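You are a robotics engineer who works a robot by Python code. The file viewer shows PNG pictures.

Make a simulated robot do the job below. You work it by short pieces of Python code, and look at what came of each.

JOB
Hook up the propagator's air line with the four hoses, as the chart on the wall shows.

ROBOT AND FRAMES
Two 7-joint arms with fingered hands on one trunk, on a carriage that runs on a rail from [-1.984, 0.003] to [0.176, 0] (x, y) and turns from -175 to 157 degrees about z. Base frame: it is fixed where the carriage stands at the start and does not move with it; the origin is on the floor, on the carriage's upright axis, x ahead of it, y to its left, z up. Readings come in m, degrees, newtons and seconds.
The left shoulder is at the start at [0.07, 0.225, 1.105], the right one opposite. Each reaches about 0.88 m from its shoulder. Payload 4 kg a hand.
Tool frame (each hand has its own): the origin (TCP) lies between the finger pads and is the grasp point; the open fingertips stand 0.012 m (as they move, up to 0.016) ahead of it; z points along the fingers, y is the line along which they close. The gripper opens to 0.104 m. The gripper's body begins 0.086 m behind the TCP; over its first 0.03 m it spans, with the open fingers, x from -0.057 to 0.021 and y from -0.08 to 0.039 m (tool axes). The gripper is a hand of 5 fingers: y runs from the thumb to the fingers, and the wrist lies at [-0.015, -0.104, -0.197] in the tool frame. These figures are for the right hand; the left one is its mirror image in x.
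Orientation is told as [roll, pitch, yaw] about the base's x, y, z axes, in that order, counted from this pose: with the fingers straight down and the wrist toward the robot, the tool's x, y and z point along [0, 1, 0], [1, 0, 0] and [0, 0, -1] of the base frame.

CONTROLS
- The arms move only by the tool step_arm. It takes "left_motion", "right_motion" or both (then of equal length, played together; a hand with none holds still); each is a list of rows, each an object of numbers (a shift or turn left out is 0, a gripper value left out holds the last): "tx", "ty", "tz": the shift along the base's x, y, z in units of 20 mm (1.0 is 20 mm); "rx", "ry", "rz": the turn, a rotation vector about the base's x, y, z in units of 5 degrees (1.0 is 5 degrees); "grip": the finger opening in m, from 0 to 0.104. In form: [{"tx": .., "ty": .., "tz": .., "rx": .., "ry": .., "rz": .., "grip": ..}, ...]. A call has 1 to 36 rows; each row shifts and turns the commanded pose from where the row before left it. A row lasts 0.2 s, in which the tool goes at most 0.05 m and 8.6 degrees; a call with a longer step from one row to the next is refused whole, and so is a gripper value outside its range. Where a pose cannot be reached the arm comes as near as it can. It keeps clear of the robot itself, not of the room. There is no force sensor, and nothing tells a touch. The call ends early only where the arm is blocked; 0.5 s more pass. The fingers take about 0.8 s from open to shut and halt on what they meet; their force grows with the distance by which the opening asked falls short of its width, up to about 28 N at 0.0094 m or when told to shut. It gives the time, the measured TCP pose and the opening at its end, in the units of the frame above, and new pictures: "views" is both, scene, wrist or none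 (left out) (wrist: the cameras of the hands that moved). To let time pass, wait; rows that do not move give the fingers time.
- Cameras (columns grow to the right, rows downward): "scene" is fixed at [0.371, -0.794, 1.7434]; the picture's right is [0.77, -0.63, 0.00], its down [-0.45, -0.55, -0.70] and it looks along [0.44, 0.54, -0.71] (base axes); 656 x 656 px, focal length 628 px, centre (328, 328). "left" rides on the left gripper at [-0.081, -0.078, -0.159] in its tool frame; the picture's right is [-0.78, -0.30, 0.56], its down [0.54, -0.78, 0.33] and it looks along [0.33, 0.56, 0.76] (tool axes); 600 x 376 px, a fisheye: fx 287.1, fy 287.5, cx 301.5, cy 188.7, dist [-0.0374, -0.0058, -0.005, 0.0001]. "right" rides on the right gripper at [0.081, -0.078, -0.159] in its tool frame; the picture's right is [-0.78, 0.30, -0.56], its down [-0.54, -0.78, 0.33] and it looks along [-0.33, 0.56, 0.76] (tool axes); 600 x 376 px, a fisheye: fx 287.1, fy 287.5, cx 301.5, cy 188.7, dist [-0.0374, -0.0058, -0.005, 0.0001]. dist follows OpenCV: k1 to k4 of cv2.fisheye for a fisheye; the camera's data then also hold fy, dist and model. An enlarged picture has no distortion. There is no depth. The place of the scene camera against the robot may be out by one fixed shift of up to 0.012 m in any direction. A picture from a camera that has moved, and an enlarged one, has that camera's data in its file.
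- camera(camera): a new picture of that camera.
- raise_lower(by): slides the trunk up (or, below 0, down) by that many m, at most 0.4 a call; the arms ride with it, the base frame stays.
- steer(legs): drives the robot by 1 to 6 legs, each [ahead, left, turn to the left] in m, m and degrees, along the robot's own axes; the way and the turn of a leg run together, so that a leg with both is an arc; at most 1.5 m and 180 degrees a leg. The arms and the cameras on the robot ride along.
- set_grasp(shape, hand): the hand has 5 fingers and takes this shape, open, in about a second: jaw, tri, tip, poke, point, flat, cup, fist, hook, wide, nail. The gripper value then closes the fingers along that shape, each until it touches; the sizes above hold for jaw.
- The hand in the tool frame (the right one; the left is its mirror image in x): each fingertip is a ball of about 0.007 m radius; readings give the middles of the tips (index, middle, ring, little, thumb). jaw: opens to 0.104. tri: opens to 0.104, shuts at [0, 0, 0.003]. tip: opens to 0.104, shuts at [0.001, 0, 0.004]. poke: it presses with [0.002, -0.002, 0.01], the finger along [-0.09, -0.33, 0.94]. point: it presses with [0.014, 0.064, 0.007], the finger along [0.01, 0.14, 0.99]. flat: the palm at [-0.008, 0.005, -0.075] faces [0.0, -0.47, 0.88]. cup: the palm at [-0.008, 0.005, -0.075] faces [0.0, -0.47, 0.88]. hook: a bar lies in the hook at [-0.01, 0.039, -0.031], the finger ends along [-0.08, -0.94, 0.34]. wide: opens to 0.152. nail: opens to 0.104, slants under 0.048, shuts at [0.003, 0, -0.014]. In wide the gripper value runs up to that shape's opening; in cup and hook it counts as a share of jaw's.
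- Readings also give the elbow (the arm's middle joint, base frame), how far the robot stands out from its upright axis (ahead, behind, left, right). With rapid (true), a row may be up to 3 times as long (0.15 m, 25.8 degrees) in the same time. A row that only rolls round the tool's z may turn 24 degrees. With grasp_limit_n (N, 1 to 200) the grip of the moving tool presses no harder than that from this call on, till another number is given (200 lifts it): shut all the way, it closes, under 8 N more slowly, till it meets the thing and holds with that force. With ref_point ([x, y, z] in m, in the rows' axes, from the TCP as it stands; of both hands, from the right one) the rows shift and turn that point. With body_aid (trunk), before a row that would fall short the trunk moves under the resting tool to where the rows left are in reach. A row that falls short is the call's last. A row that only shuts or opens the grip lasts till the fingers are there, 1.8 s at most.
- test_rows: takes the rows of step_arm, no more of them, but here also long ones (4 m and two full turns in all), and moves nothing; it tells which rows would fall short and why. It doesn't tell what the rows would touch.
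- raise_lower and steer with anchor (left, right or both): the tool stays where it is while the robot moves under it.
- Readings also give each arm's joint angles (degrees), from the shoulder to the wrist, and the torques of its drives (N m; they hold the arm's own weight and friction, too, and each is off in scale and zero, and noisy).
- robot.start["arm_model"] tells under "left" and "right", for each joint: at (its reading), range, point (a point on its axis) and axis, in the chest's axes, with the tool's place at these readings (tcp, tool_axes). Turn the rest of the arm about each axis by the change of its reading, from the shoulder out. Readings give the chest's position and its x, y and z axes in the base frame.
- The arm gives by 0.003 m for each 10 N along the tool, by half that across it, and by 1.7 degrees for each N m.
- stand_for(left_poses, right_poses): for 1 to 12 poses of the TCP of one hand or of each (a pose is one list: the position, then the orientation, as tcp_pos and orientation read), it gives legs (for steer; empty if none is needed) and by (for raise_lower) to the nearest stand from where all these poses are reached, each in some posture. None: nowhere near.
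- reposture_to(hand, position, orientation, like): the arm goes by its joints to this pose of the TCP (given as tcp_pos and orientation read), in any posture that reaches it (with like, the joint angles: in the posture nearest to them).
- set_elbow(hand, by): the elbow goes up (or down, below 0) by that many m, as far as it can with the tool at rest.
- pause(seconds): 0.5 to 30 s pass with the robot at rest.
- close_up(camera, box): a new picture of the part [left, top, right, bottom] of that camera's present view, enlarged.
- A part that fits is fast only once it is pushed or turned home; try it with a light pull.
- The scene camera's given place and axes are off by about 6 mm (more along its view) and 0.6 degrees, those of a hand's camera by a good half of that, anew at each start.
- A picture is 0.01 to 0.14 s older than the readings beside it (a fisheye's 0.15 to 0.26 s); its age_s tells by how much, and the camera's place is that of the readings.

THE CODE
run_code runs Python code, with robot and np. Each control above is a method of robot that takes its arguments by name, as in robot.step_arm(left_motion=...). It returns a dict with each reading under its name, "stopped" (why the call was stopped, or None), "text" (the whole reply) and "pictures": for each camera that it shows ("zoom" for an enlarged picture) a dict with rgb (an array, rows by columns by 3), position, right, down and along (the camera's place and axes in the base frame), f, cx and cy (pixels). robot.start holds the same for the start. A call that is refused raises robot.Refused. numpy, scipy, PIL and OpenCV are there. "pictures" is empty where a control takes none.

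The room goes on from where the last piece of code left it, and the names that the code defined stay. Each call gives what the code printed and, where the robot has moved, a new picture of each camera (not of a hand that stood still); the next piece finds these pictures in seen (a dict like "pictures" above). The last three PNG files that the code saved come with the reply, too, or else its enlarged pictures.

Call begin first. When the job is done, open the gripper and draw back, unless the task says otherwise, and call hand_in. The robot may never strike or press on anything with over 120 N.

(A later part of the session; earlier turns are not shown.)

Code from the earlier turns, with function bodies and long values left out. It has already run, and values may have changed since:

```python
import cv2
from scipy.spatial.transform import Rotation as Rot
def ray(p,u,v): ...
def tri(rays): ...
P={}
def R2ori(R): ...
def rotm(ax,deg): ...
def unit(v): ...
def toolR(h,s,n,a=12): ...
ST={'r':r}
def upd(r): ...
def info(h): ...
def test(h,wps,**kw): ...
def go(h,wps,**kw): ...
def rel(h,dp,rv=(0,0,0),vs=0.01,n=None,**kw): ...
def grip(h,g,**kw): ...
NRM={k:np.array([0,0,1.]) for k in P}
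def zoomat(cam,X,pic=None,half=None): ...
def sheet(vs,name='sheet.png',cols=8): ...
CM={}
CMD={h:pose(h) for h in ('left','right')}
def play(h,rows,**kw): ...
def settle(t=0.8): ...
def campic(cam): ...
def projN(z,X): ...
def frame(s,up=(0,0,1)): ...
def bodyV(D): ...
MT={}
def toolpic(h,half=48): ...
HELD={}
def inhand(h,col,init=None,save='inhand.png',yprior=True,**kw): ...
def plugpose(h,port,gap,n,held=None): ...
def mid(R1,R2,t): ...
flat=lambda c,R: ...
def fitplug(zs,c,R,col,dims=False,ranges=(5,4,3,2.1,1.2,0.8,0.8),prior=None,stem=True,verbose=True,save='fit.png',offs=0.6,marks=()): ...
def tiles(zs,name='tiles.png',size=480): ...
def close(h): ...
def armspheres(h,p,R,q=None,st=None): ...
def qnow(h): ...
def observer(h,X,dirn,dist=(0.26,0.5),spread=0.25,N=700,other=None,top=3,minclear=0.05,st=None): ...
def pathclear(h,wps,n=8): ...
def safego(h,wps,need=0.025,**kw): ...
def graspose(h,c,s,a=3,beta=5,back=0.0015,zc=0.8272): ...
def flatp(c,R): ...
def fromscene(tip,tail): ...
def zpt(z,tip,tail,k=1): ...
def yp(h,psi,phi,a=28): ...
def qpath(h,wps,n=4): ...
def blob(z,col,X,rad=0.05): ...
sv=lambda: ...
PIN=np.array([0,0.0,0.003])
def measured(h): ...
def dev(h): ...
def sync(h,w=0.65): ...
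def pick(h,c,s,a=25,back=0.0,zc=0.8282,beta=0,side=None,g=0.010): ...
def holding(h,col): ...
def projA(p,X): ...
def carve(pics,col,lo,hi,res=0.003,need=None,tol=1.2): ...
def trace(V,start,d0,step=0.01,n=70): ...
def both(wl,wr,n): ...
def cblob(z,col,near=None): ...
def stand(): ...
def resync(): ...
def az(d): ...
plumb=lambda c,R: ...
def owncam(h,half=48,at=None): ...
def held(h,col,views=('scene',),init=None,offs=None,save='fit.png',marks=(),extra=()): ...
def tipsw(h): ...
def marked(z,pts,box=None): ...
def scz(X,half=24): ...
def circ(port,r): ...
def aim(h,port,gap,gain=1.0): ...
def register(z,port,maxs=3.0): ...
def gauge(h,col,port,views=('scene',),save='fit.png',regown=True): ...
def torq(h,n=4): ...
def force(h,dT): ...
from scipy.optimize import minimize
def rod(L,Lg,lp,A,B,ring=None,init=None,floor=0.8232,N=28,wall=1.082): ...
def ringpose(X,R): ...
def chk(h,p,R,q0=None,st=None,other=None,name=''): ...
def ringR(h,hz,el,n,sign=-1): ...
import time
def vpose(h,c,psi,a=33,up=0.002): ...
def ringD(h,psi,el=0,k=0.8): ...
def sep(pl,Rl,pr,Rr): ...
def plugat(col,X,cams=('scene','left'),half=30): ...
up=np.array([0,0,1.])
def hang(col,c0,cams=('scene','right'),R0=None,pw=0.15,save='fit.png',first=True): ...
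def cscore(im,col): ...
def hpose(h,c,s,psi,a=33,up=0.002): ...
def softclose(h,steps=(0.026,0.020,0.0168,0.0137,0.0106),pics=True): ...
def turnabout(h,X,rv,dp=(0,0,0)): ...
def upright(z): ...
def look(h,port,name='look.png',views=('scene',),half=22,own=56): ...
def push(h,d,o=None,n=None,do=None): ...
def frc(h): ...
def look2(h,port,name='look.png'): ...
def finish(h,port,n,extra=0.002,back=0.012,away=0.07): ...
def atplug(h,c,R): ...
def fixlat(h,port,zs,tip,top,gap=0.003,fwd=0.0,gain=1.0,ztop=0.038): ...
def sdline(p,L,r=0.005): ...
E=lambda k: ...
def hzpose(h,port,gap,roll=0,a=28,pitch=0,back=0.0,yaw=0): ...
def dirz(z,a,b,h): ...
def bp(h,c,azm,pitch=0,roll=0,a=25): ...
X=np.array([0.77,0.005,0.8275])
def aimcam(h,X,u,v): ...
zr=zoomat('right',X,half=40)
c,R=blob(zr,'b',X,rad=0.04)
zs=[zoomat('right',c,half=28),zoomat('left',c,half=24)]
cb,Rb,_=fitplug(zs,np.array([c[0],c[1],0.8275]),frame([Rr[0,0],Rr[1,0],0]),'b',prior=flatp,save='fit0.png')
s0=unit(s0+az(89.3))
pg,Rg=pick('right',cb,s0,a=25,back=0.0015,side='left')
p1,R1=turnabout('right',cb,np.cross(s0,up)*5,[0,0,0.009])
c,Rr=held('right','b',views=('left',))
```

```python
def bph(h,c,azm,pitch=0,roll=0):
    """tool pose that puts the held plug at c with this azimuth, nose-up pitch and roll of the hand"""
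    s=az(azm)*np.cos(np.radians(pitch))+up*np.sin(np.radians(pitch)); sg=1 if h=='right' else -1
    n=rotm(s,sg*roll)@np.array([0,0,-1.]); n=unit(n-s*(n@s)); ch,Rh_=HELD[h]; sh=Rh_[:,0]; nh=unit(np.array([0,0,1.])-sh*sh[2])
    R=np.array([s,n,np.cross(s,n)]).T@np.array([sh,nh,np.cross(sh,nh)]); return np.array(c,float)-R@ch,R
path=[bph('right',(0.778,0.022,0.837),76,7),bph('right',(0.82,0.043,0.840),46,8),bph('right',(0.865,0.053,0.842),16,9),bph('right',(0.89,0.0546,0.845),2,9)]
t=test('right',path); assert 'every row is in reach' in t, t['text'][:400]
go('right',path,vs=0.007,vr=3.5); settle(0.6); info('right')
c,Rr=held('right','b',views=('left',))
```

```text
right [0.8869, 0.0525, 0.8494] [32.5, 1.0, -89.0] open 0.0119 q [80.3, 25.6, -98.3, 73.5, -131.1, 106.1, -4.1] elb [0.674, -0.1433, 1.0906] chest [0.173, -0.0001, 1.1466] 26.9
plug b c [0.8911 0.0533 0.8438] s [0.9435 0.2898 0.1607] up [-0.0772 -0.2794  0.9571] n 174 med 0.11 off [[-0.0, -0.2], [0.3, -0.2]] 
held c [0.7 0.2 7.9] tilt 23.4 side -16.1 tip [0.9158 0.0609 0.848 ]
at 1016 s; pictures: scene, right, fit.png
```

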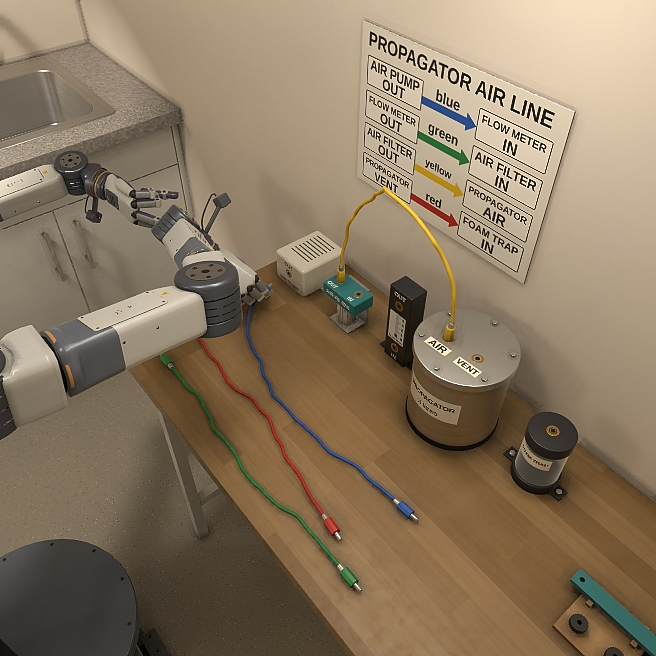

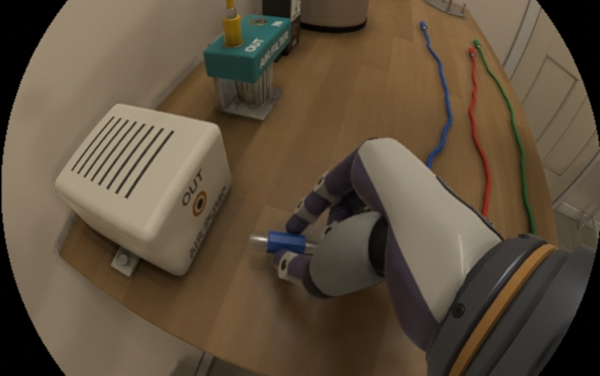

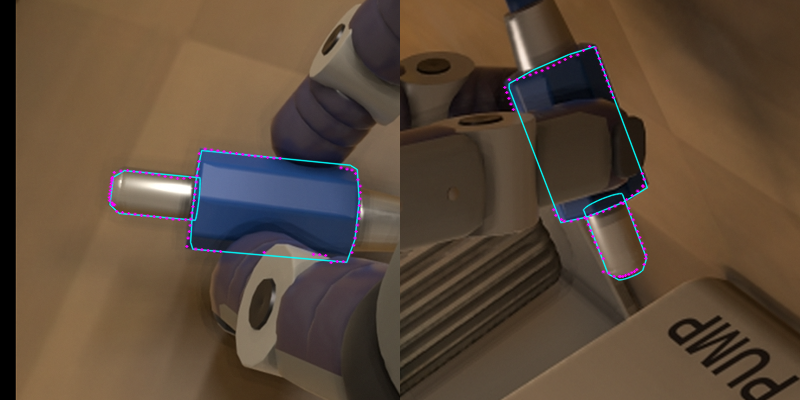

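```python
def setdown(h,col,views=(),lift=0.012,zc=0.8285):
    p,R=CMD[h]; c=p+R@HELD[h][0]; s=R@HELD[h][1][:,0]; sh=unit([s[0],s[1],0]); pit=np.degrees(np.arcsin(s[2]))
    p1,R1=turnabout(h,c,-np.cross(sh,up)*pit); tipz=(p1+R1@PIN)[2]
    dz=max(zc-c[2],0.8295-tipz); go(h,[(p1+[0,0,dz],R1)],vs=0.005,vr=3)
    play(h,[{'grip':0.0145},{},{'grip':0.02},{},{'grip':0.03},{},{}]); settle(0.5); rel(h,[0,0,lift]); settle(0.8)
    return np.array([c[0],c[1],0.8275]),sh
def lying(h,col,c,views=(),half=45,save='fit.png'):
    z=zoomat(h,c,half=half); c,R=blob(z,col,c,rad=0.035)
    zs=[zoomat(h,c,half=30)]+[zoomat(v,c,half=24) for v in views]
    c,R,_=fitplug(zs,c,R,col,prior=flatp,save=save); print('azimuth %.1f'%np.degrees(np.arctan2(R[1,0],R[0,0]))); return c,R
c,sh=setdown('right','b'); rel('right',[0,0.004,0.01]); settle(0.6)
cb,Rb=lying('right','b',c,views=('left',))
```

```text
Traceback (most recent call last):
  File "code158", line 13, in <module>
    cb,Rb=lying('right','b',c,views=('left',))
          ~~~~~^^^^^^^^^^^^^^^^^^^^^^^^^^^^^^^
  File "code158", line 9, in lying
    z=zoomat(h,c,half=half); c,R=blob(z,col,c,rad=0.035)
                                 ~~~~^^^^^^^^^^^^^^^^^^^
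  File "code41", line 9, in blob
    k=1+stt[1:,4].argmax(); pts=np.stack([A[lab==k],B[lab==k]],-1); c=pts.mean(0)
        ~~~~~~~~~~~~~~~~^^
ValueError: attempt to get argmax of an empty sequence
at 1024 s; pictures: scene, right, 1746_zoom.png
```

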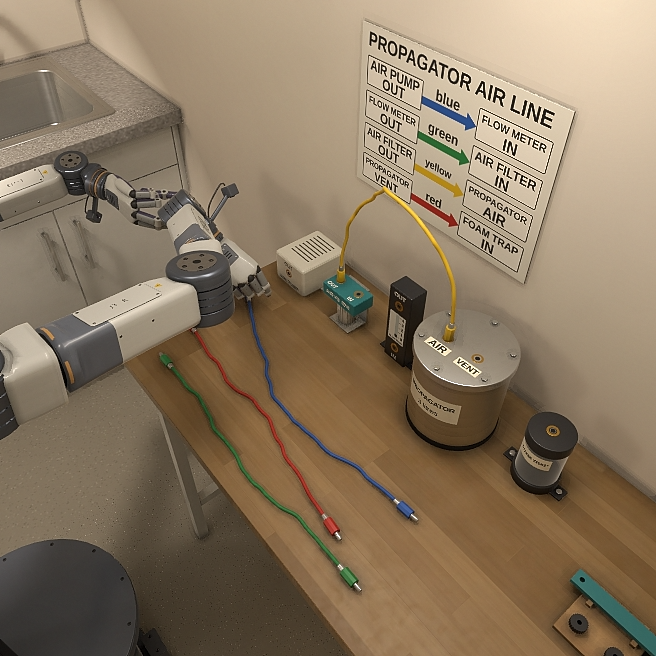

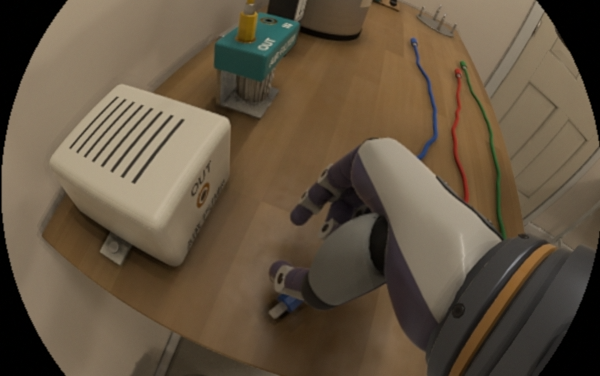

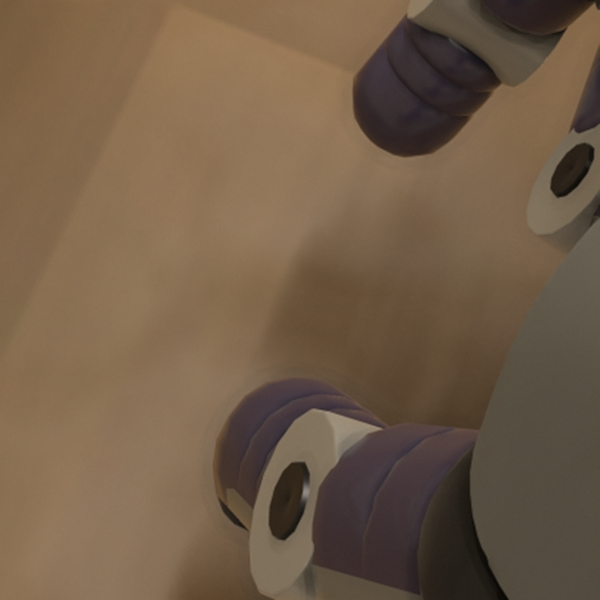

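```python
r_=campic('right'); c,R=zpt(r_,(271,316),(300,298)); print(c,R[:,0])
pg,Rg=graspose('right',c,R[:,0],a=25,beta=0,back=0.0,zc=0.8282)
assert safego('right',[(CMD['right'][0]+[0,0,0.02],CMD['right'][1]),(pg+[0,0,0.05]-Rg[:,1]*0.022,Rg)],vs=0.015,need=0.01); settle(0.8); sync('right')
cb,Rb=lying('right','b',c,views=('left',))
```

```text
[0.8653 0.0878 0.8275] [0.6005 0.7996 0.    ]
path ((0.025, 'tcp', 'table'), 0.026, 0.0001) reach
right sync [ 0.2  0.8 -2. ] [0.   0.11 0.13]
plug b c [0.8688 0.085  0.8274] s [ 0.4677  0.8839 -0.005 ] up [ 0.1843 -0.092   0.9785] n 211 med 0.09 off [[-0.8, -0.8], [-0.5, -1.0]] 
azimuth 62.1
at 1028 s; pictures: scene, right, fit.png
```

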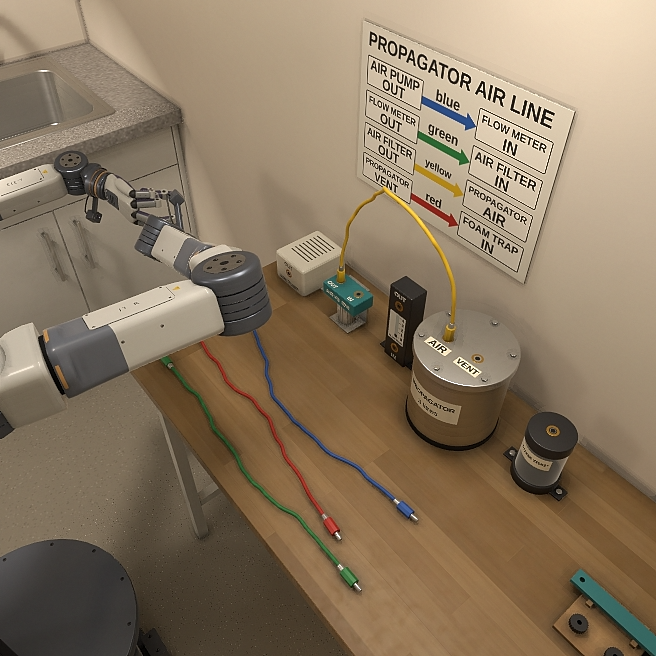

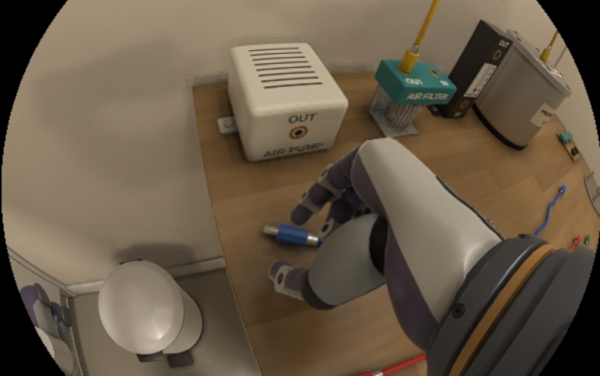

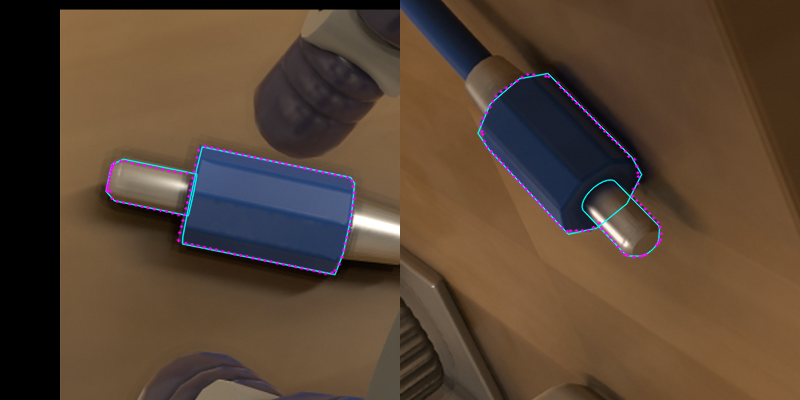

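```python
def drag(X,f,A=None,B=None,air=(0,0),L=0.56,lp=0.06,posts=()):
    """one quasi-static step of a hose on the table; A,B: (xy of the ferrule's end, direction into the hose or None)"""
    N=len(X)-1; l=L/N; w=np.full(N+1,l); w[[0,-1]]=l/2+lp; s=np.arange(N+1)*l
    w=w*(s>=air[0])*(L-s>=air[1]-1e-9)*f; X0=X.copy(); ks=2e6; eps=2e-4
    def E_(x):
        Y=x.reshape(-1,2); G=np.zeros_like(Y); d=np.diff(Y,axis=0); ln=np.linalg.norm(d,axis=1); t=d/ln[:,None]
        e=0.5*ks*((ln-l)**2).sum(); gd=(ks*(ln-l))[:,None]*t; dt=np.diff(t,axis=0); kb=1/l; e+=0.5*kb*(dt**2).sum(); gt=np.zeros_like(t); gt[1:]+=kb*dt; gt[:-1]-=kb*dt
        for end,i,j,sg in ((A,0,0,1),(B,N,N-1,-1)):
            if end is None: continue
            r=Y[i]-end[0]; e+=0.5*ks*r@r; G[i]+=ks*r
            if end[1] is not None: r=sg*t[j]-end[1]; e+=kb*r@r; gt[j]+=2*kb*r*sg
        u=Y-X0; m=np.sqrt((u*u).sum(1)+eps**2); e+=w@m; G+=(w/m)[:,None]*u
        gd+=(gt-(gt*t).sum(1)[:,None]*t)/ln[:,None]; G[1:]+=gd; G[:-1]-=gd
        return e,G.ravel()
    Y=minimize(E_,X.ravel(),jac=True,method='L-BFGS-B',options=dict(maxiter=4000,maxfun=6000,ftol=1e-13,gtol=1e-3,maxcor=30)).x.reshape(-1,2)
    t0=unit(Y[1]-Y[0]); t1=unit(Y[-2]-Y[-1]); cr=lambda a,b:a[0]*b[1]-a[1]*b[0]
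    return Y,[None if (e is None or e[1] is None) else round(cr(e[1],t)*2/l,1) for e,t in ((A,t0),(B,t1))]
def endA(x,y,a): return (np.array([x,y])-az(a)[:2]*0.0225,-az(a)[:2])
def runpath(X,f,pts,n=4,which='A',other=None):
    Ms=[]
    for a,b in zip(pts[:-1],pts[1:]):
        for t in np.linspace(0,1,n+1)[1:]:
            e=endA(*(np.array(a)+(np.array(b)-a)*t))
            X,M=drag(X,f,A=e,B=other,air=(0.1,0)) if which=='A' else drag(X,f,A=other,B=e,air=(0.15,0.1))
        Ms.append(M[0 if which=='A' else 1])
    return X,Ms
azof=lambda X:round(np.degrees(np.arctan2(*(X[0]-X[1])[::-1])),1)
t0=time.time(); XX={}
for f in (100,200,400):
    X=np.linspace([0.7612,-0.016],[0.79,-0.575],21)
    X,Ms=runpath(X,f,[(0.7612,0.0065,90),(0.778,0.022,80),(0.82,0.043,55),(0.865,0.053,28),(0.891,0.053,17)])
    for k in range(2): X,_=drag(X,f)
    XX[f]=X; print(f,Ms,'free az',azof(X),'plug',np.round(X[0]+az(azof(X))[:2]*0.0225,3),'far',np.round(X[-1],3),time.time()-t0)
```

```text
100 [np.float64(2.2), np.float64(5.6), np.float64(8.5), np.float64(9.1)] free az 65.0 plug [0.845 0.097] far [ 0.77  -0.467] 1.3640251159667969
200 [np.float64(2.6), np.float64(6.9), np.float64(10.9), np.float64(11.7)] free az 61.0 plug [0.86  0.086] far [ 0.781 -0.476] 2.3720688819885254
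400 [np.float64(3.1), np.float64(8.6), np.float64(14.0), np.float64(15.1)] free az 57.4 plug [0.871 0.077] far [ 0.784 -0.484] 3.288519859313965
at 1028 s; pictures: none, as the robot has not moved
```

```python
f=250; X=np.linspace([0.7612,-0.016],[0.79,-0.575],21)
X,Ms=runpath(X,f,[(0.7612,0.0065,90),(0.778,0.022,80),(0.82,0.043,55),(0.865,0.053,28),(0.891,0.053,17)])
for k in range(2): X,_=drag(X,f)
Xnow=X
def freepath(X,pts,step=0.012):
    out=[]
    for q in pts:
        a=X[0].copy(); n=int(np.ceil(np.linalg.norm(np.array(q)-a)/step))
        for t in np.linspace(0,1,n+1)[1:]: X,_=drag(X,f,A=(a+(np.array(q)-a)*t,None),air=(0.1,0))
        out.append(azof(X))
    return X,out
OV=(0.868,0.157); END=(0.905,0.0546)
for nm,pts in dict(direct=[END],ov=[OV,END],ov2=[OV,(0.82,0.05),END],ov3=[OV,(0.80,0.0),END],ov4=[OV,(0.78,-0.04),(0.85,0.03),END],ov5=[OV,(0.92,0.13),END],ov6=[OV,(0.74,0.08),(0.74,0.04),END],ov7=[OV,(0.88,-0.05),END]).items():
    X,o=freepath(Xnow,pts); X2,M=drag(X,f,A=endA(0.9275,0.0546,0),air=(0.14,0))
    print(nm,o,'M at 0°',M[0],'min x %.3f'%X2[:,0].min(),'far',np.round(X2[-1],2))
```

```text
direct [np.float64(56.6)] M at 0° 15.6 min x 0.776 far [ 0.78 -0.46]
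ov [np.float64(78.1), np.float64(39.1)] M at 0° 15.0 min x 0.772 far [ 0.77 -0.45]
ov2 [np.float64(78.1), np.float64(92.6), np.float64(66.1)] M at 0° 16.2 min x 0.764 far [ 0.76 -0.46]
ov3 [np.float64(78.1), np.float64(104.5), np.float64(69.4)] M at 0° 16.3 min x 0.766 far [ 0.77 -0.46]
ov4 [np.float64(78.1), np.float64(121.6), np.float64(80.4), np.float64(69.1)] M at 0° 16.3 min x 0.768 far [ 0.77 -0.46]
ov5 [np.float64(78.1), np.float64(52.4), np.float64(32.9)] M at 0° 13.5 min x 0.762 far [ 0.78 -0.44]
ov6 [np.float64(78.1), np.float64(136.0), np.float64(145.9), np.float64(83.6)] M at 0° 16.0 min x 0.758 far [ 0.76 -0.46]
ov7 [np.float64(78.1), np.float64(17.9), np.float64(66.5)] M at 0° 16.0 min x 0.762 far [ 0.76 -0.46]
at 1028 s; pictures: none, as the robot has not moved
```

```python
p,R=CMD['left']; assert safego('left',[(p+[-0.03,0.13,0.0],R)],vs=0.025)
assert safego('left',[aimcam('left',(0.89,0.12,0.84),390,130)],vs=0.03,vr=5); settle(0.5); sync('left')
pg,Rg=pick('right',cb,Rb[:,0],a=25,back=0.0015,side='left')
s0=unit([Rb[0,0],Rb[1,0],0]); p1,R1=turnabout('right',cb,np.cross(s0,up)*4,[0,0,0.007]); go('right',[(p1,R1)],vs=0.004)
path=[bph('right',(0.885,0.13,0.835),68,4),bph('right',(0.90,0.181,0.834),70,2)]
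t=test('right',path); assert 'every row is in reach' in t, t['text'][:400]
print(pathclear('right',path)); go('right',path,vs=0.01,vr=3.5); settle(0.6)
c,Rr=held('right','b',views=('left',))
```

```text
path ((0.175, 'pip1', 'table'), 0.083, 0.0) reach
path ((0.258, 'pip1', 'table'), 0.193, 0.0) reach
left sync [-0.9  0.4  0.9] [-0.12  0.08  0.07]
right sync [-0.2 -0.3 -1.2] [-0.24  0.11 -0.08]
right dev [-0.9  0.9  1.8] [-0.23  0.13 -0.04]
right dev [-0.8 -0.5  0.7] [-0.16  0.1  -0.  ]
[0.0014, 0.0112, 0.0031] [-0.0089, -0.0024, -0.0576] [0.0, -0.0137, 0.002] 0.0143
((0.003, 'tcp', 'table'), 0.135, 0.0001)
plug b c [0.9    0.1816 0.8354] s [0.1532 0.985  0.0797] up [ 0.0435 -0.0873  0.9952] n 114 med 0.13 off [[-0.5, -0.5], [-0.4, -0.5]] 
held c [ 1.8 -0.2  4.2] tilt 22.3 side -11.1 tip [0.904  0.2074 0.8375]
at 1044 s; pictures: scene, right, left, tiles.png, fit.png
```

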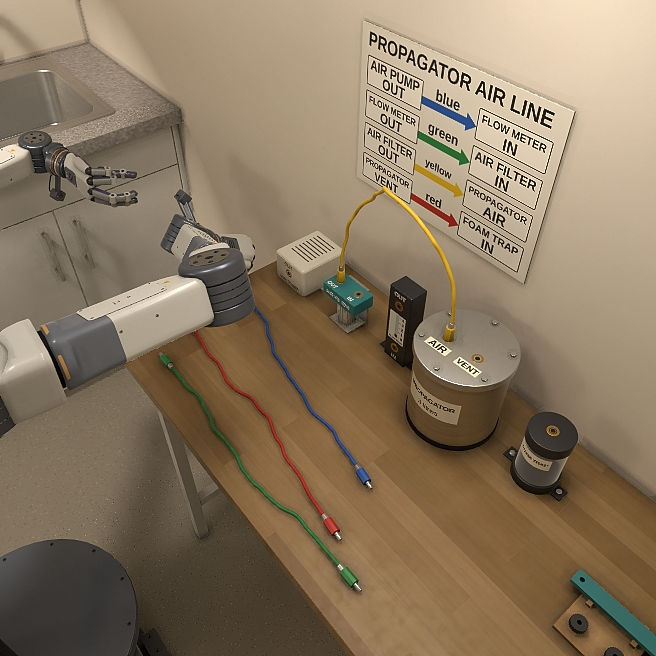

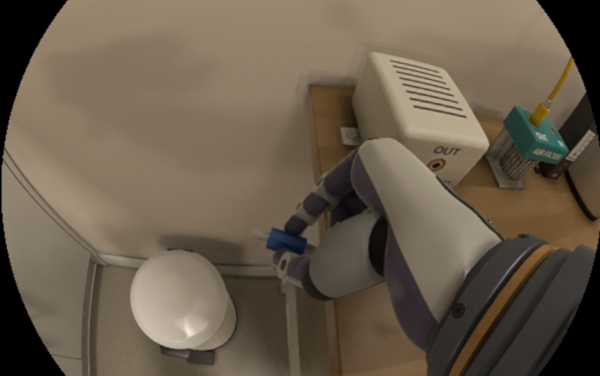

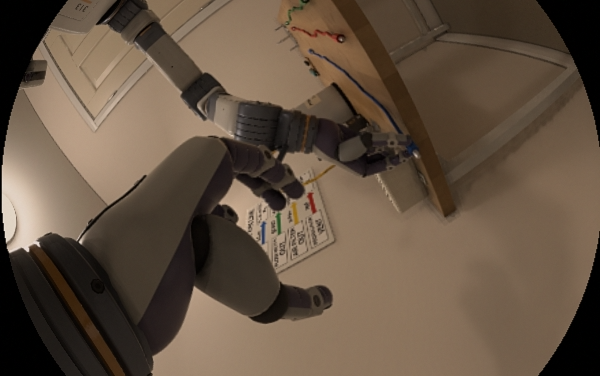

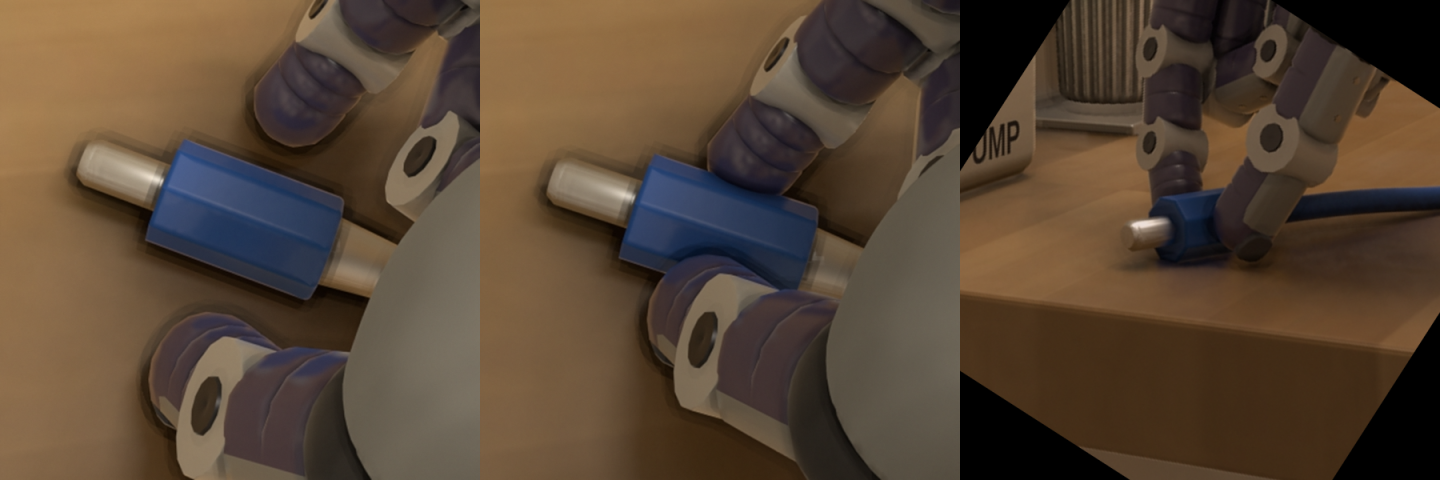

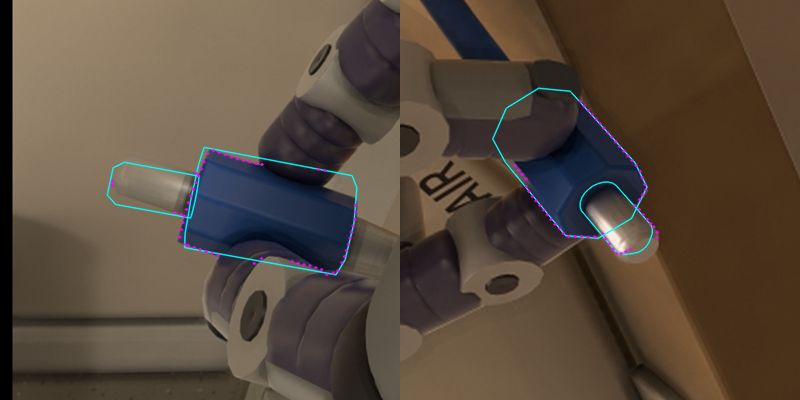

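```python
c=np.array([0.90,0.1735,0.8255]); p1,R1=bph('right',c,81,0); print(p1,R2ori(R1))
go('right',[(CMD['right'][0]+[0,-0.008,0],CMD['right'][1]),(p1,R1)],vs=0.004,vr=3)
play('right',[{'grip':0.0145},{},{'grip':0.02},{},{'grip':0.03},{},{}]); settle(0.5); rel('right',[0,0,0.04]); 
upd(robot.set_grasp(shape='tri',hand='right')); grip('right',0.034)
R=toolR('right',az(81),[0,0,-1],4); go('right',[(c+[0,0,0.045]-R[:,1]*0.018,R)],vs=0.01,vr=4); settle(1.0); sync('right')
zs=[zoomat('right',c,half=32),zoomat('left',c,half=24)]
cc,e=tri([ray(z,*cblob(z,'b')) for z in zs]); print(cc,e)
cb,Rb,_=fitplug(zs,cc,frame(az(81)-up*0.1),'b')
```

```text
[0.8993 0.1704 0.8287] [ 21.4646   4.4472 -20.1559]
right sync [-0.5  1.1  2.3] [ 0.22 -0.2  -0.1 ]
[0.8955 0.1737 0.82  ] [0.001346462935848098, 0.0013464629358483473]
plug b c [0.8968 0.1741 0.8188] s [ 0.2748  0.9515 -0.1384] up [-0.1886  0.1945  0.9626] n 185 med 0.08 off [[0.1, -0.5], [-0.2, -0.4]]
at 1056 s; pictures: scene, right, fit.png
```

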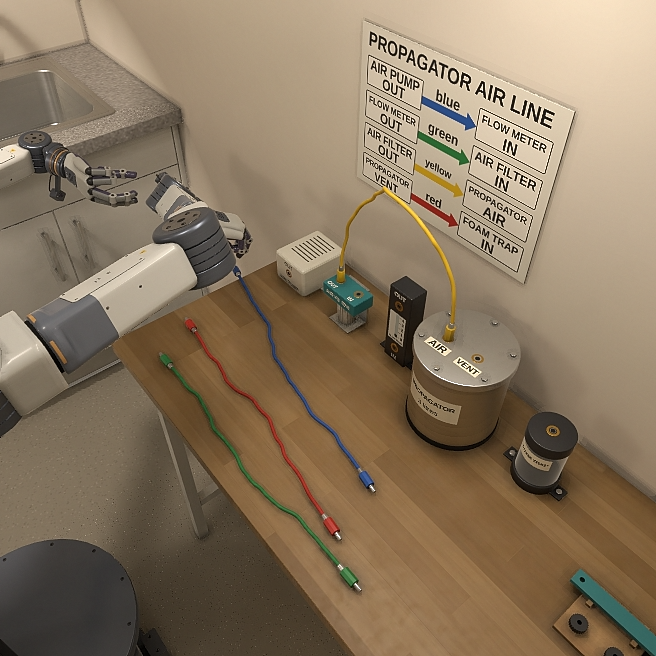

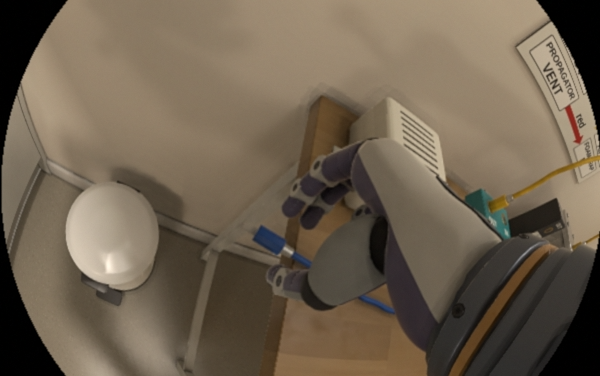

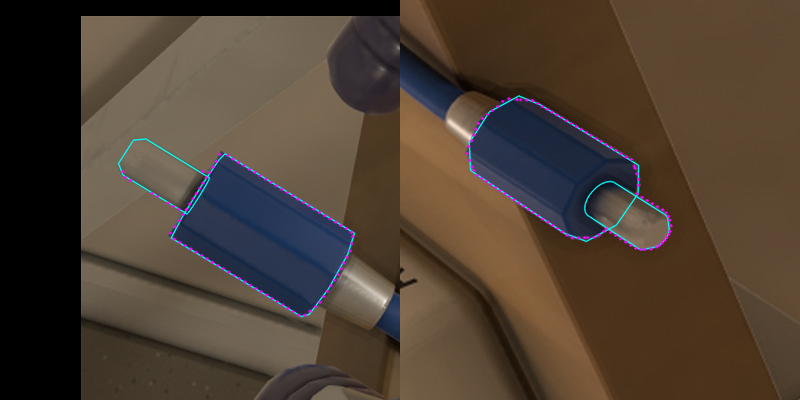

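```python
PINT=np.array([0.0002,0,0.0028])
def tripose(h,c,Rp,a=3,k=1.0,deep=0.0):
    s=Rp[:,0]; u=unit(Rp[:,2]*k+frame(s)[:,2]*(1-k)); R=toolR(h,s,-u,a)
    return np.array(c)-R@(PINT*np.array([1 if h=='right' else -1,1,1]))+R[:,2]*deep,R
pg,Rg=tripose('right',cb,Rb,k=0.7,deep=0.0005)
t=test('right',[(pg-Rg[:,2]*0.02,Rg),(pg,Rg)]); assert 'every row is in reach' in t, t['text'][:400]
grip('right',0.026); go('right',[(pg-Rg[:,2]*0.02,Rg)],vs=0.008,vr=3); settle(0.6); sync('right')
go('right',[(pg,Rg)],vs=0.004); settle(0.6); dev('right'); HELD['right']=(Rg.T@(cb-pg),Rg.T@Rb)
z0=toolpic('right'); zl=upright(zoomat('left',cb,half=24)); zs=softclose('right',(0.021,))
tiles([z0,zs[-1],zl],size=500)
```

```text
right sync [-0.6  0.7  0.1] [-0.14  0.32  0.02]
right dev [-0.2 -1.1  0.3] [0.13 0.03 0.03]
0.021 0.0193 [0.0084, 0.0182, 0.0053] [-0.0001, -0.0177, 0.0033]
at 1063 s; pictures: scene, right, tiles.png
```

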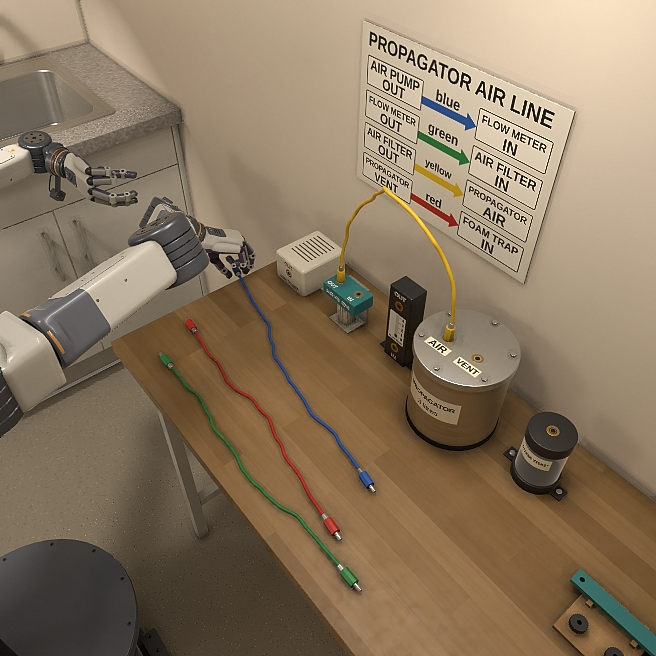

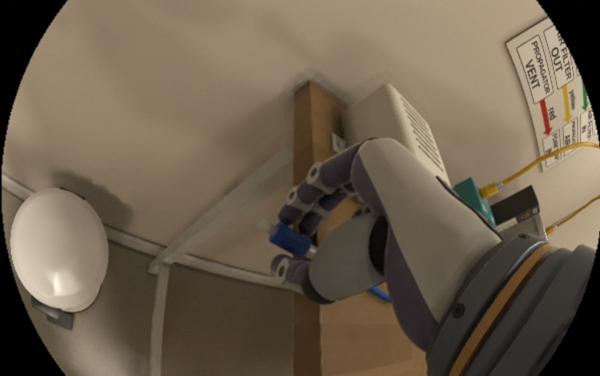

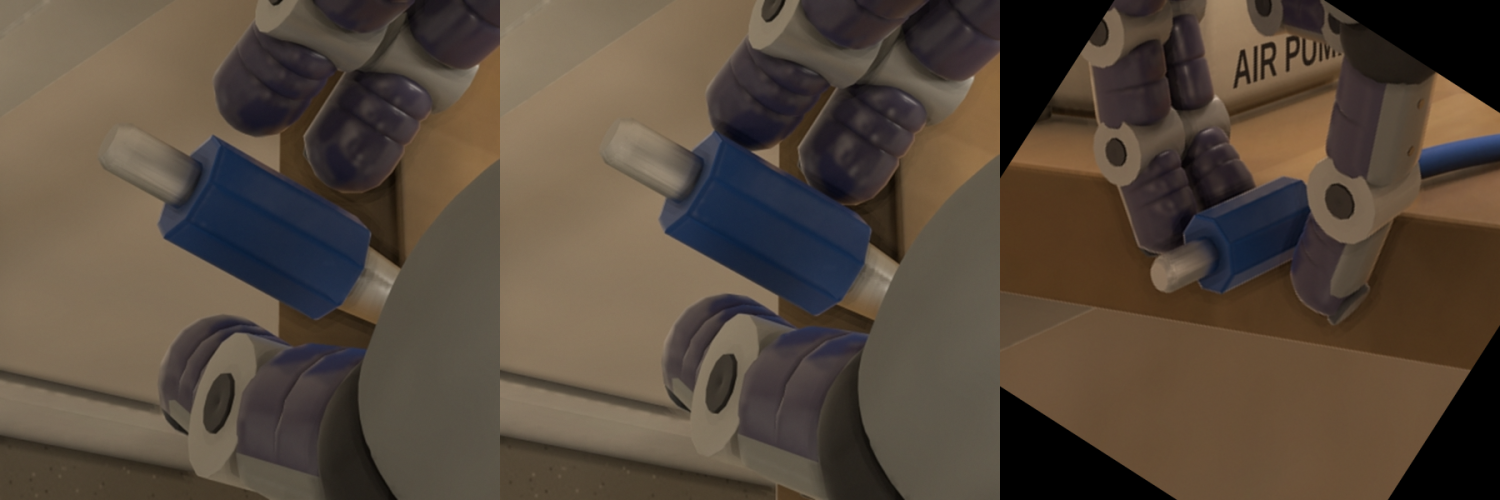

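```python
zs=softclose('right',(0.0175,0.0143,0.011)); print(ST['r']['right_fingertips'])
zl=upright(zoomat('left',cb,half=24))
p1,R1=turnabout('right',cb,np.cross(az(74),up)*14,[0,0,0.018]); go('right',[(p1,R1)],vs=0.004,vr=3); settle(0.6)
tiles([zs[0],zs[-1],zl],size=500)
c,Rr=held('right','b',views=('left',))
```

```text
0.0175 0.0187 [0.008, 0.016, 0.0044] [0.0001, -0.0174, 0.003]
0.0143 0.0152 [0.0084, 0.0142, 0.0043] [0.0003, -0.0138, 0.0024]
0.011 0.0145 [0.008, 0.0132, 0.0025] [0.0012, -0.0118, 0.0017]
[[0.008, 0.0132, 0.0025], [-0.0083, 0.0122, 0.0031], [-0.0248, -0.0043, -0.0648], [-0.037, -0.0044, -0.0699], [0.0012, -0.0118, 0.0017]]
plug b c [0.8972 0.1741 0.8369] s [0.2618 0.9508 0.1658] up [ 0.0142 -0.1756  0.9844] n 113 med 0.13 off [[-0.1, -0.7], [-0.0, -0.5]] 
held c [0.3 0.4 2.3] tilt -0.6 side -0.1 tip [0.904  0.199  0.8412]
at 1071 s; pictures: scene, right, tiles.png, fit.png
```

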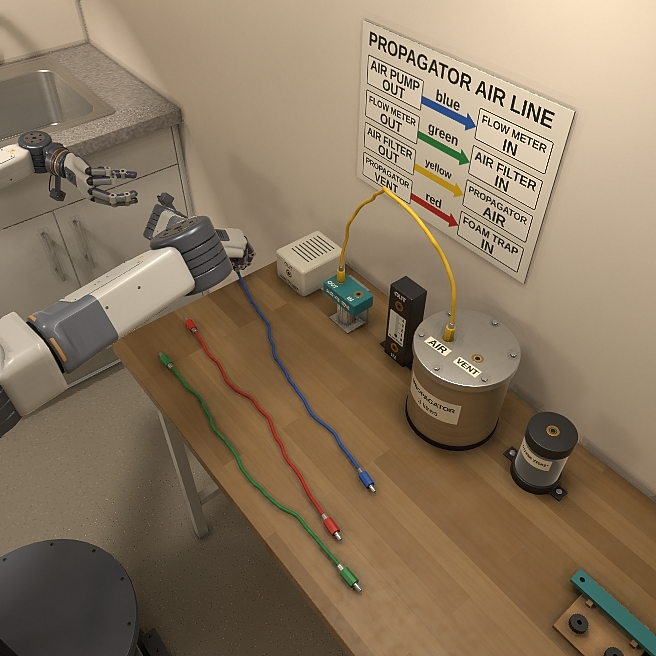

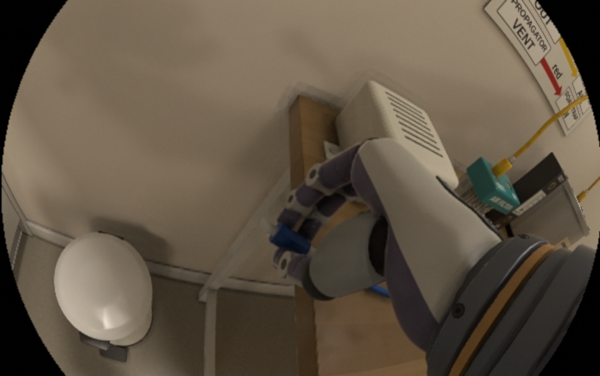

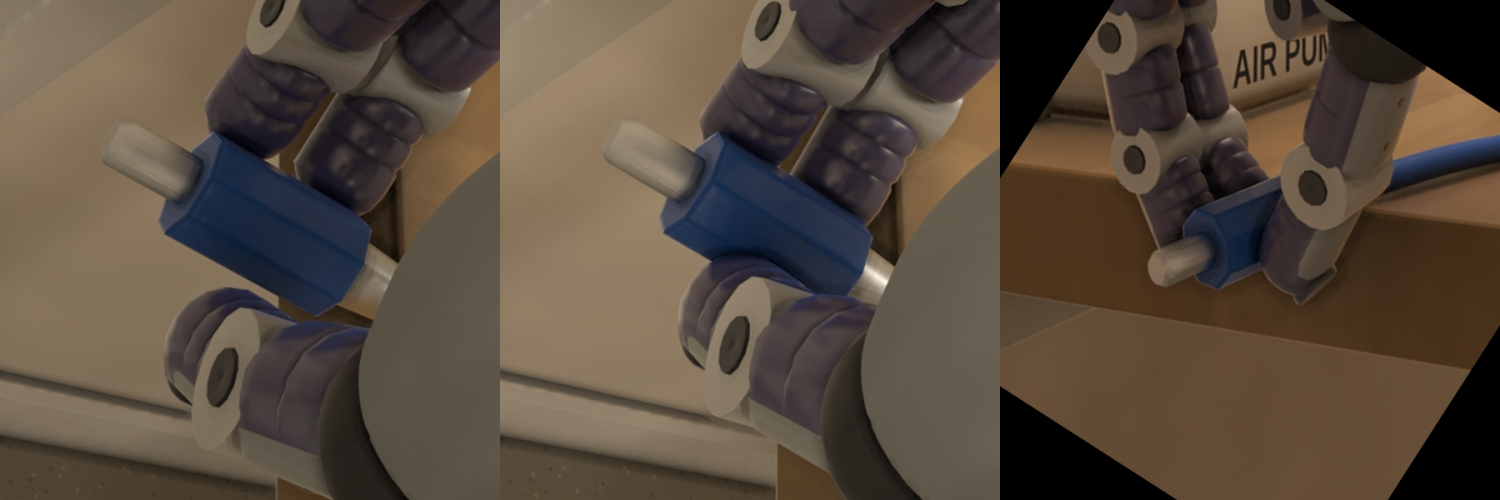

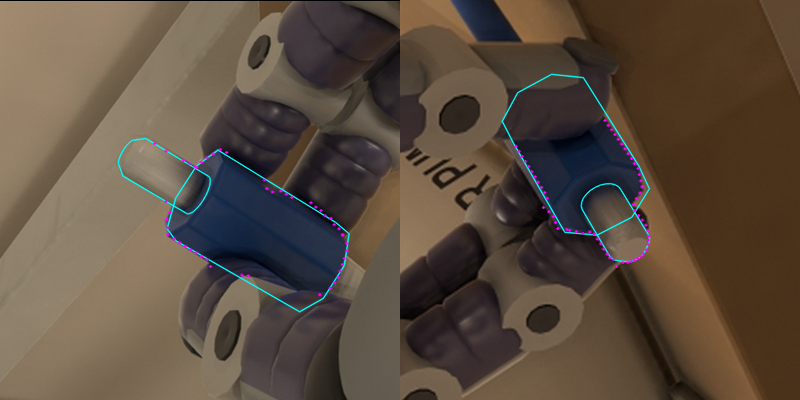

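```python
info('right')
for st in (stand(),(0.175,27,1.25),(0.175,35,1.25)):
    for roll in (10,25,40):
        chk('right',*bph('right',(0.945,0.0546,0.8597),0,0,roll),q0=np.array([81,24,-112,60,-122,90,0.]),st=st,name=f'{np.round(st,2)} {roll}')
```

```text
right [0.8963, 0.1725, 0.8391] [9.3, -9.4, -17.1] open 0.0138 q [91.7, 19.9, -119.1, 73.6, -131.3, 68.6, -60.2] elb [0.6715, -0.1084, 1.1523] chest [0.1735, 0.0006, 1.1526] 26.9
[ 0.17 27.02  1.15] 10 [0.945 0.055 0.862] q [  84.    2. -100.    5. -104.   96.  -62.] e 0.0038 other 0.234 [(-0.008, 'pip1', 'pump'), (0.002, 'thb2', 'pump')]
[ 0.17 27.02  1.15] 25 [0.945 0.054 0.862] q [ 86.  22. -98.  35. -93.  90. -50.] e 0.0000 other 0.292 [(-0.008, 'pip1', 'pump'), (0.002, 'thb2', 'pump')]
[ 0.17 27.02  1.15] 40 [0.945 0.053 0.862] q [ 84.  33. -93.  46. -87.  81. -50.] e 0.0000 other 0.320 [(-0.005, 'pip1', 'pump'), (0.002, 'thb2', 'pump')]
[ 0.18 27.    1.25] 10 [0.945 0.055 0.862] q [  74.   -2. -102.    5. -102.   86.  -63.] e 0.0185 other 0.202 [(-0.008, 'pip1', 'pump'), (0.002, 'thb2', 'pump')]
[ 0.18 27.    1.25] 25 [0.945 0.054 0.862] q [ 76.  14. -95.  19. -97.  82. -57.] e 0.0002 other 0.292 [(-0.008, 'pip1', 'pump'), (0.002, 'thb2', 'pump')]
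[ 0.18 27.    1.25] 40 [0.945 0.053 0.862] q [ 74.  27. -90.  36. -89.  73. -56.] e 0.0000 other 0.331 [(-0.005, 'pip1', 'pump'), (0.002, 'thb2', 'pump')]
[ 0.18 35.    1.25] 10 [0.945 0.055 0.862] q [  76.   21. -101.   24. -101.   90.  -49.] e 0.0001 other 0.239 [(-0.008, 'pip1', 'pump'), (0.002, 'thb2', 'pump')]
[ 0.18 35.    1.25] 25 [0.945 0.054 0.862] q [ 77.  35. -96.  43. -96.  81. -45.] e 0.0000 other 0.292 [(-0.008, 'pip1', 'pump'), (0.002, 'thb2', 'pump')]
[ 0.18 35.    1.25] 40 [0.945 0.053 0.862] q [ 73.  44. -90.  51. -89.  71. -49.] e 0.0000 other 0.321 [(-0.005, 'pip1', 'pump'), (0.002, 'thb2', 'pump')]
at 1071 s; pictures: none, as the robot has not moved
```

```python
path=[bph('right',(0.895,0.13,0.848),48,10,2),bph('right',(0.897,0.08,0.857),16,6,16),bph('right',(0.911,0.0546,0.8597),0,1,23)]
assert safego('right',path,vs=0.009,vr=4,need=0.0); settle(0.6); sync('right'); info('right')
c,Rr=held('right','b',views=('left',))
st=stand()
ob=observer('left',P['pumpOUT']+[-0.005,0,0],[-0.55,0.8,0.12],dist=(0.25,0.36),N=1500,spread=0.15,top=4,minclear=0.04)
```

```text
path ((0.009, 'tcp', 'table'), 0.079, 0.0) reach
right sync [-0.2 -1.3  0.3] [ 0.1  -0.01  0.13]
right [0.9107, 0.0521, 0.8626] [0.5, 23.1, -89.6] open 0.0125 q [87.9, 29.0, -100.1, 53.2, -93.8, 90.6, -38.6] elb [0.6787, -0.1613, 1.1395] chest [0.1735, 0.0006, 1.1526] 26.9
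plug b c [0.9108 0.0534 0.8605] s [ 0.9843  0.1745 -0.0271] up [ 0.1625 -0.835   0.5257] n 128 med 0.16 off [[-0.8, -0.1], [-0.4, -0.5]] 
held c [0.2 0.4 1.6] tilt 5.7 side -8.3 tip [0.9366 0.058  0.8598]
cost 0.55 [0.873 0.173 0.942] [  81.   11. -119.] q [ 69.  -1. -66.  34. -46.  60.   0.] dir [-0.55  0.83  0.13] L 0.33 clear 0.090 other 0.065
cost 0.56 [0.858 0.148 0.938] [  85.   22. -123.] q [ 68.   1. -67.  42. -50.  57.  -7.] dir [-0.55  0.82  0.14] L 0.32 clear 0.087 other 0.050
cost 0.63 [0.845 0.194 0.979] [  91.    8. -119.] q [ 65.   7. -60.  46. -41.  60.  -5.] dir [-0.56  0.82  0.13] L 0.36 clear 0.134 other 0.086
cost 0.63 [0.887 0.163 0.977] [  87.   -1. -113.] q [ 67.  -2. -60.  35. -38.  55.   1.] dir [-0.6   0.79  0.13] L 0.31 clear 0.092 other 0.051
at 1077 s; pictures: scene, right, fit.png
```

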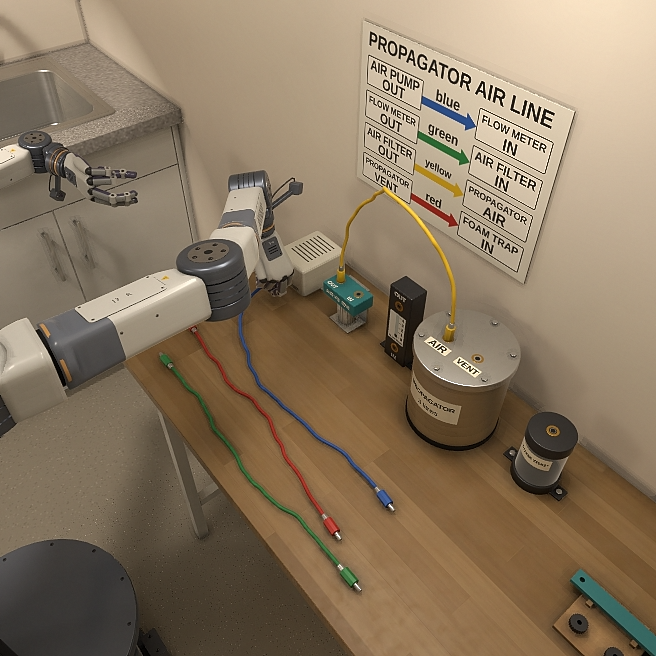

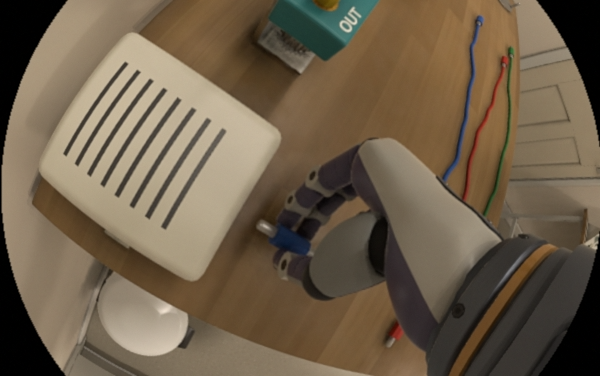

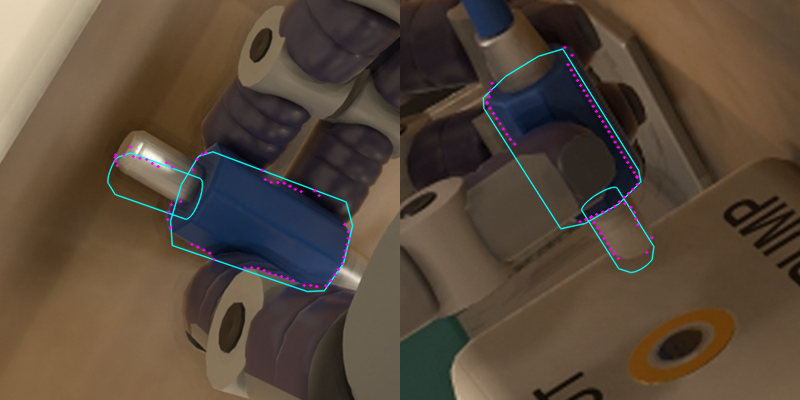

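```python
_cs=cscore
def cscore(im,col):
    if col in 'BGR':
        im=im.astype('f4'); R,G,B=im[...,0],im[...,1],im[...,2]; s=R+G+B+25
        if col=='B': return (((B-R)+3*(G-R))/s-0.15)/0.3
    return _cs(im,col)
H0=(np.array([0.0003,0.0004,0.0023]),frame([1,0,-0.01],[0,0.15,-1]))
_,p,R,q,*_=ob[2]; assert safego('left',[(p,R)],vs=0.03,vr=6); settle(0.6); sync('left')
c,Rr=held('right','B',views=('left',),init=H0)
```

```text
path ((0.135, 'pip1', 'table'), 0.086, 0.0) reach
left sync [0.5 0.6 0.7] [ 0.06  0.45 -0.33]
plug B c [0.9122 0.0525 0.8604] s [0.9946 0.0942 0.044 ] up [ 0.0412 -0.7458  0.6649] n 139 med 0.19 off [[-0.3, -0.1], [-0.2, -0.1]] 
held c [1.6 1.3 1.4] tilt 0.1 side -5.6 tip [0.9383 0.055  0.8616]
at 1080 s; pictures: scene, left, fit.png
```

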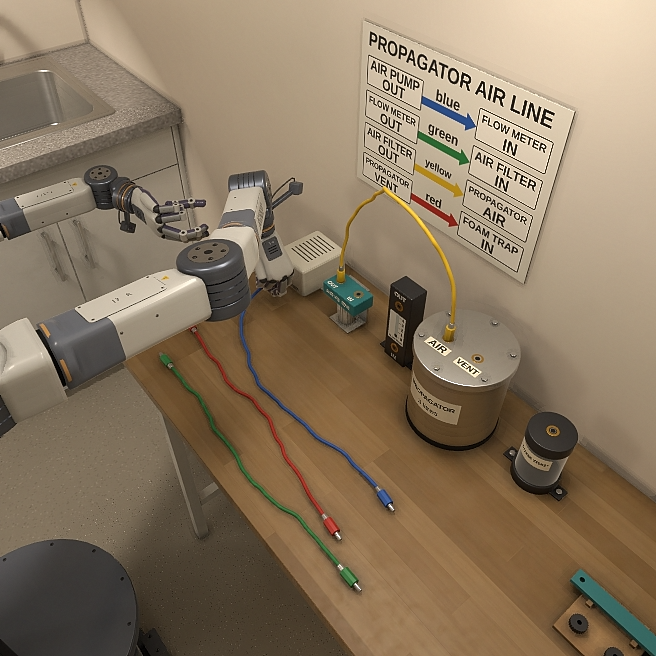

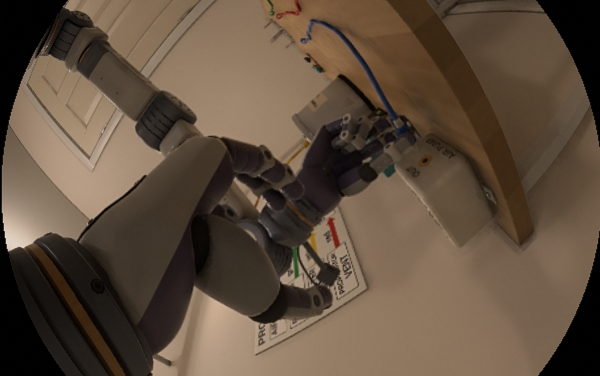

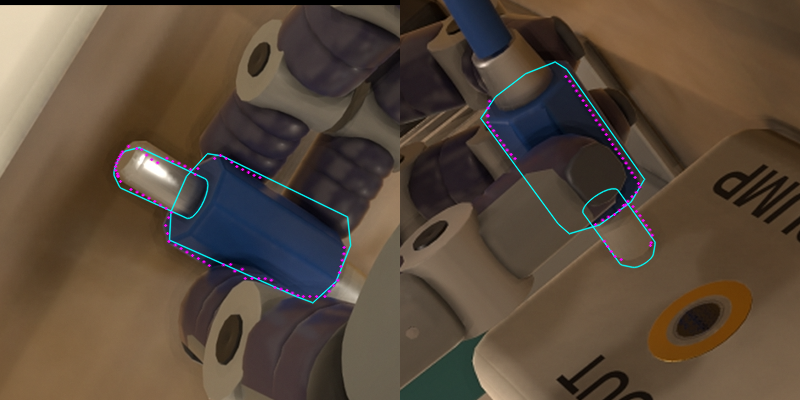

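```python
def alongup(z,X,n):
    a,b=projN(z,X),projN(z,X+n*0.01); d=b-a; ang=np.degrees(np.arctan2(d[0],-d[1]))
    H=z['rgb'].shape[0]; o=dict(z); M=cv2.getRotationMatrix2D((H/2,H/2),ang,1); o['rgb']=cv2.warpAffine(z['rgb'],M,(H,H))
    c=M@np.array([z['cx'],z['cy'],1]); r,dn=np.array(z['right']),np.array(z['down'])
    o.update(cx=c[0],cy=c[1],right=M[0,0]*r+M[0,1]*dn,down=M[1,0]*r+M[1,1]*dn); return o
def lookh(h,port,gap,views=('left',),name='look.png',half=24,own=56,regown=False,gain=1.25):
    n=NRM[port]; X=P[port]+n*(gap/2+0.012)
    zs=[owncam(h,own)] if h else []
    for v in views: zs.append(scz(X,half) if v=='scene' else zoomat(v,X,half=half))
    zs=[alongup(z,X,n) for z in zs]; out=[]
    for i,z in enumerate(zs):
        if i or regown or not h:
            d=register(z,port); print(' reg',np.round(d['reg'],2))
            if d['reg'][2]>0.08: z['cx'],z['cy']=d['cx'],d['cy']
        im=cv2.convertScaleAbs(cv2.resize(z['rgb'],(600,600),interpolation=cv2.INTER_CUBIC),alpha=gain); k=600/z['rgb'].shape[0]; z['k']=k
        T=lambda X:tuple(int(a) for a in np.round((projN(z,X)*k-0.5)*8)); e=unit(np.cross(n,P[port]-z['position'])); O=P[port]+n*gap
        for a,b,w in ((0.0015,0.006,0.0034),(0.0137,0.018,0.0078),(0.034,0.0387,0.0078),(0.05,0.056,0.0032)):
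            for sg in (-1,1): cv2.line(im,T(O+n*a+e*w*sg),T(O+n*b+e*w*sg),(255,0,255),1,cv2.LINE_AA,3)
        for q in (P[port],O): cv2.circle(im,T(q),10,(0,255,0),-1,cv2.LINE_AA,3)
        out.append(im)
    sheet(out,name,cols=len(out)); return zs
zs=lookh('right','pumpOUT',0.020)
```

```text
reg [-0.76 -1.26  0.16]
at 1083 s; pictures: look.png
```

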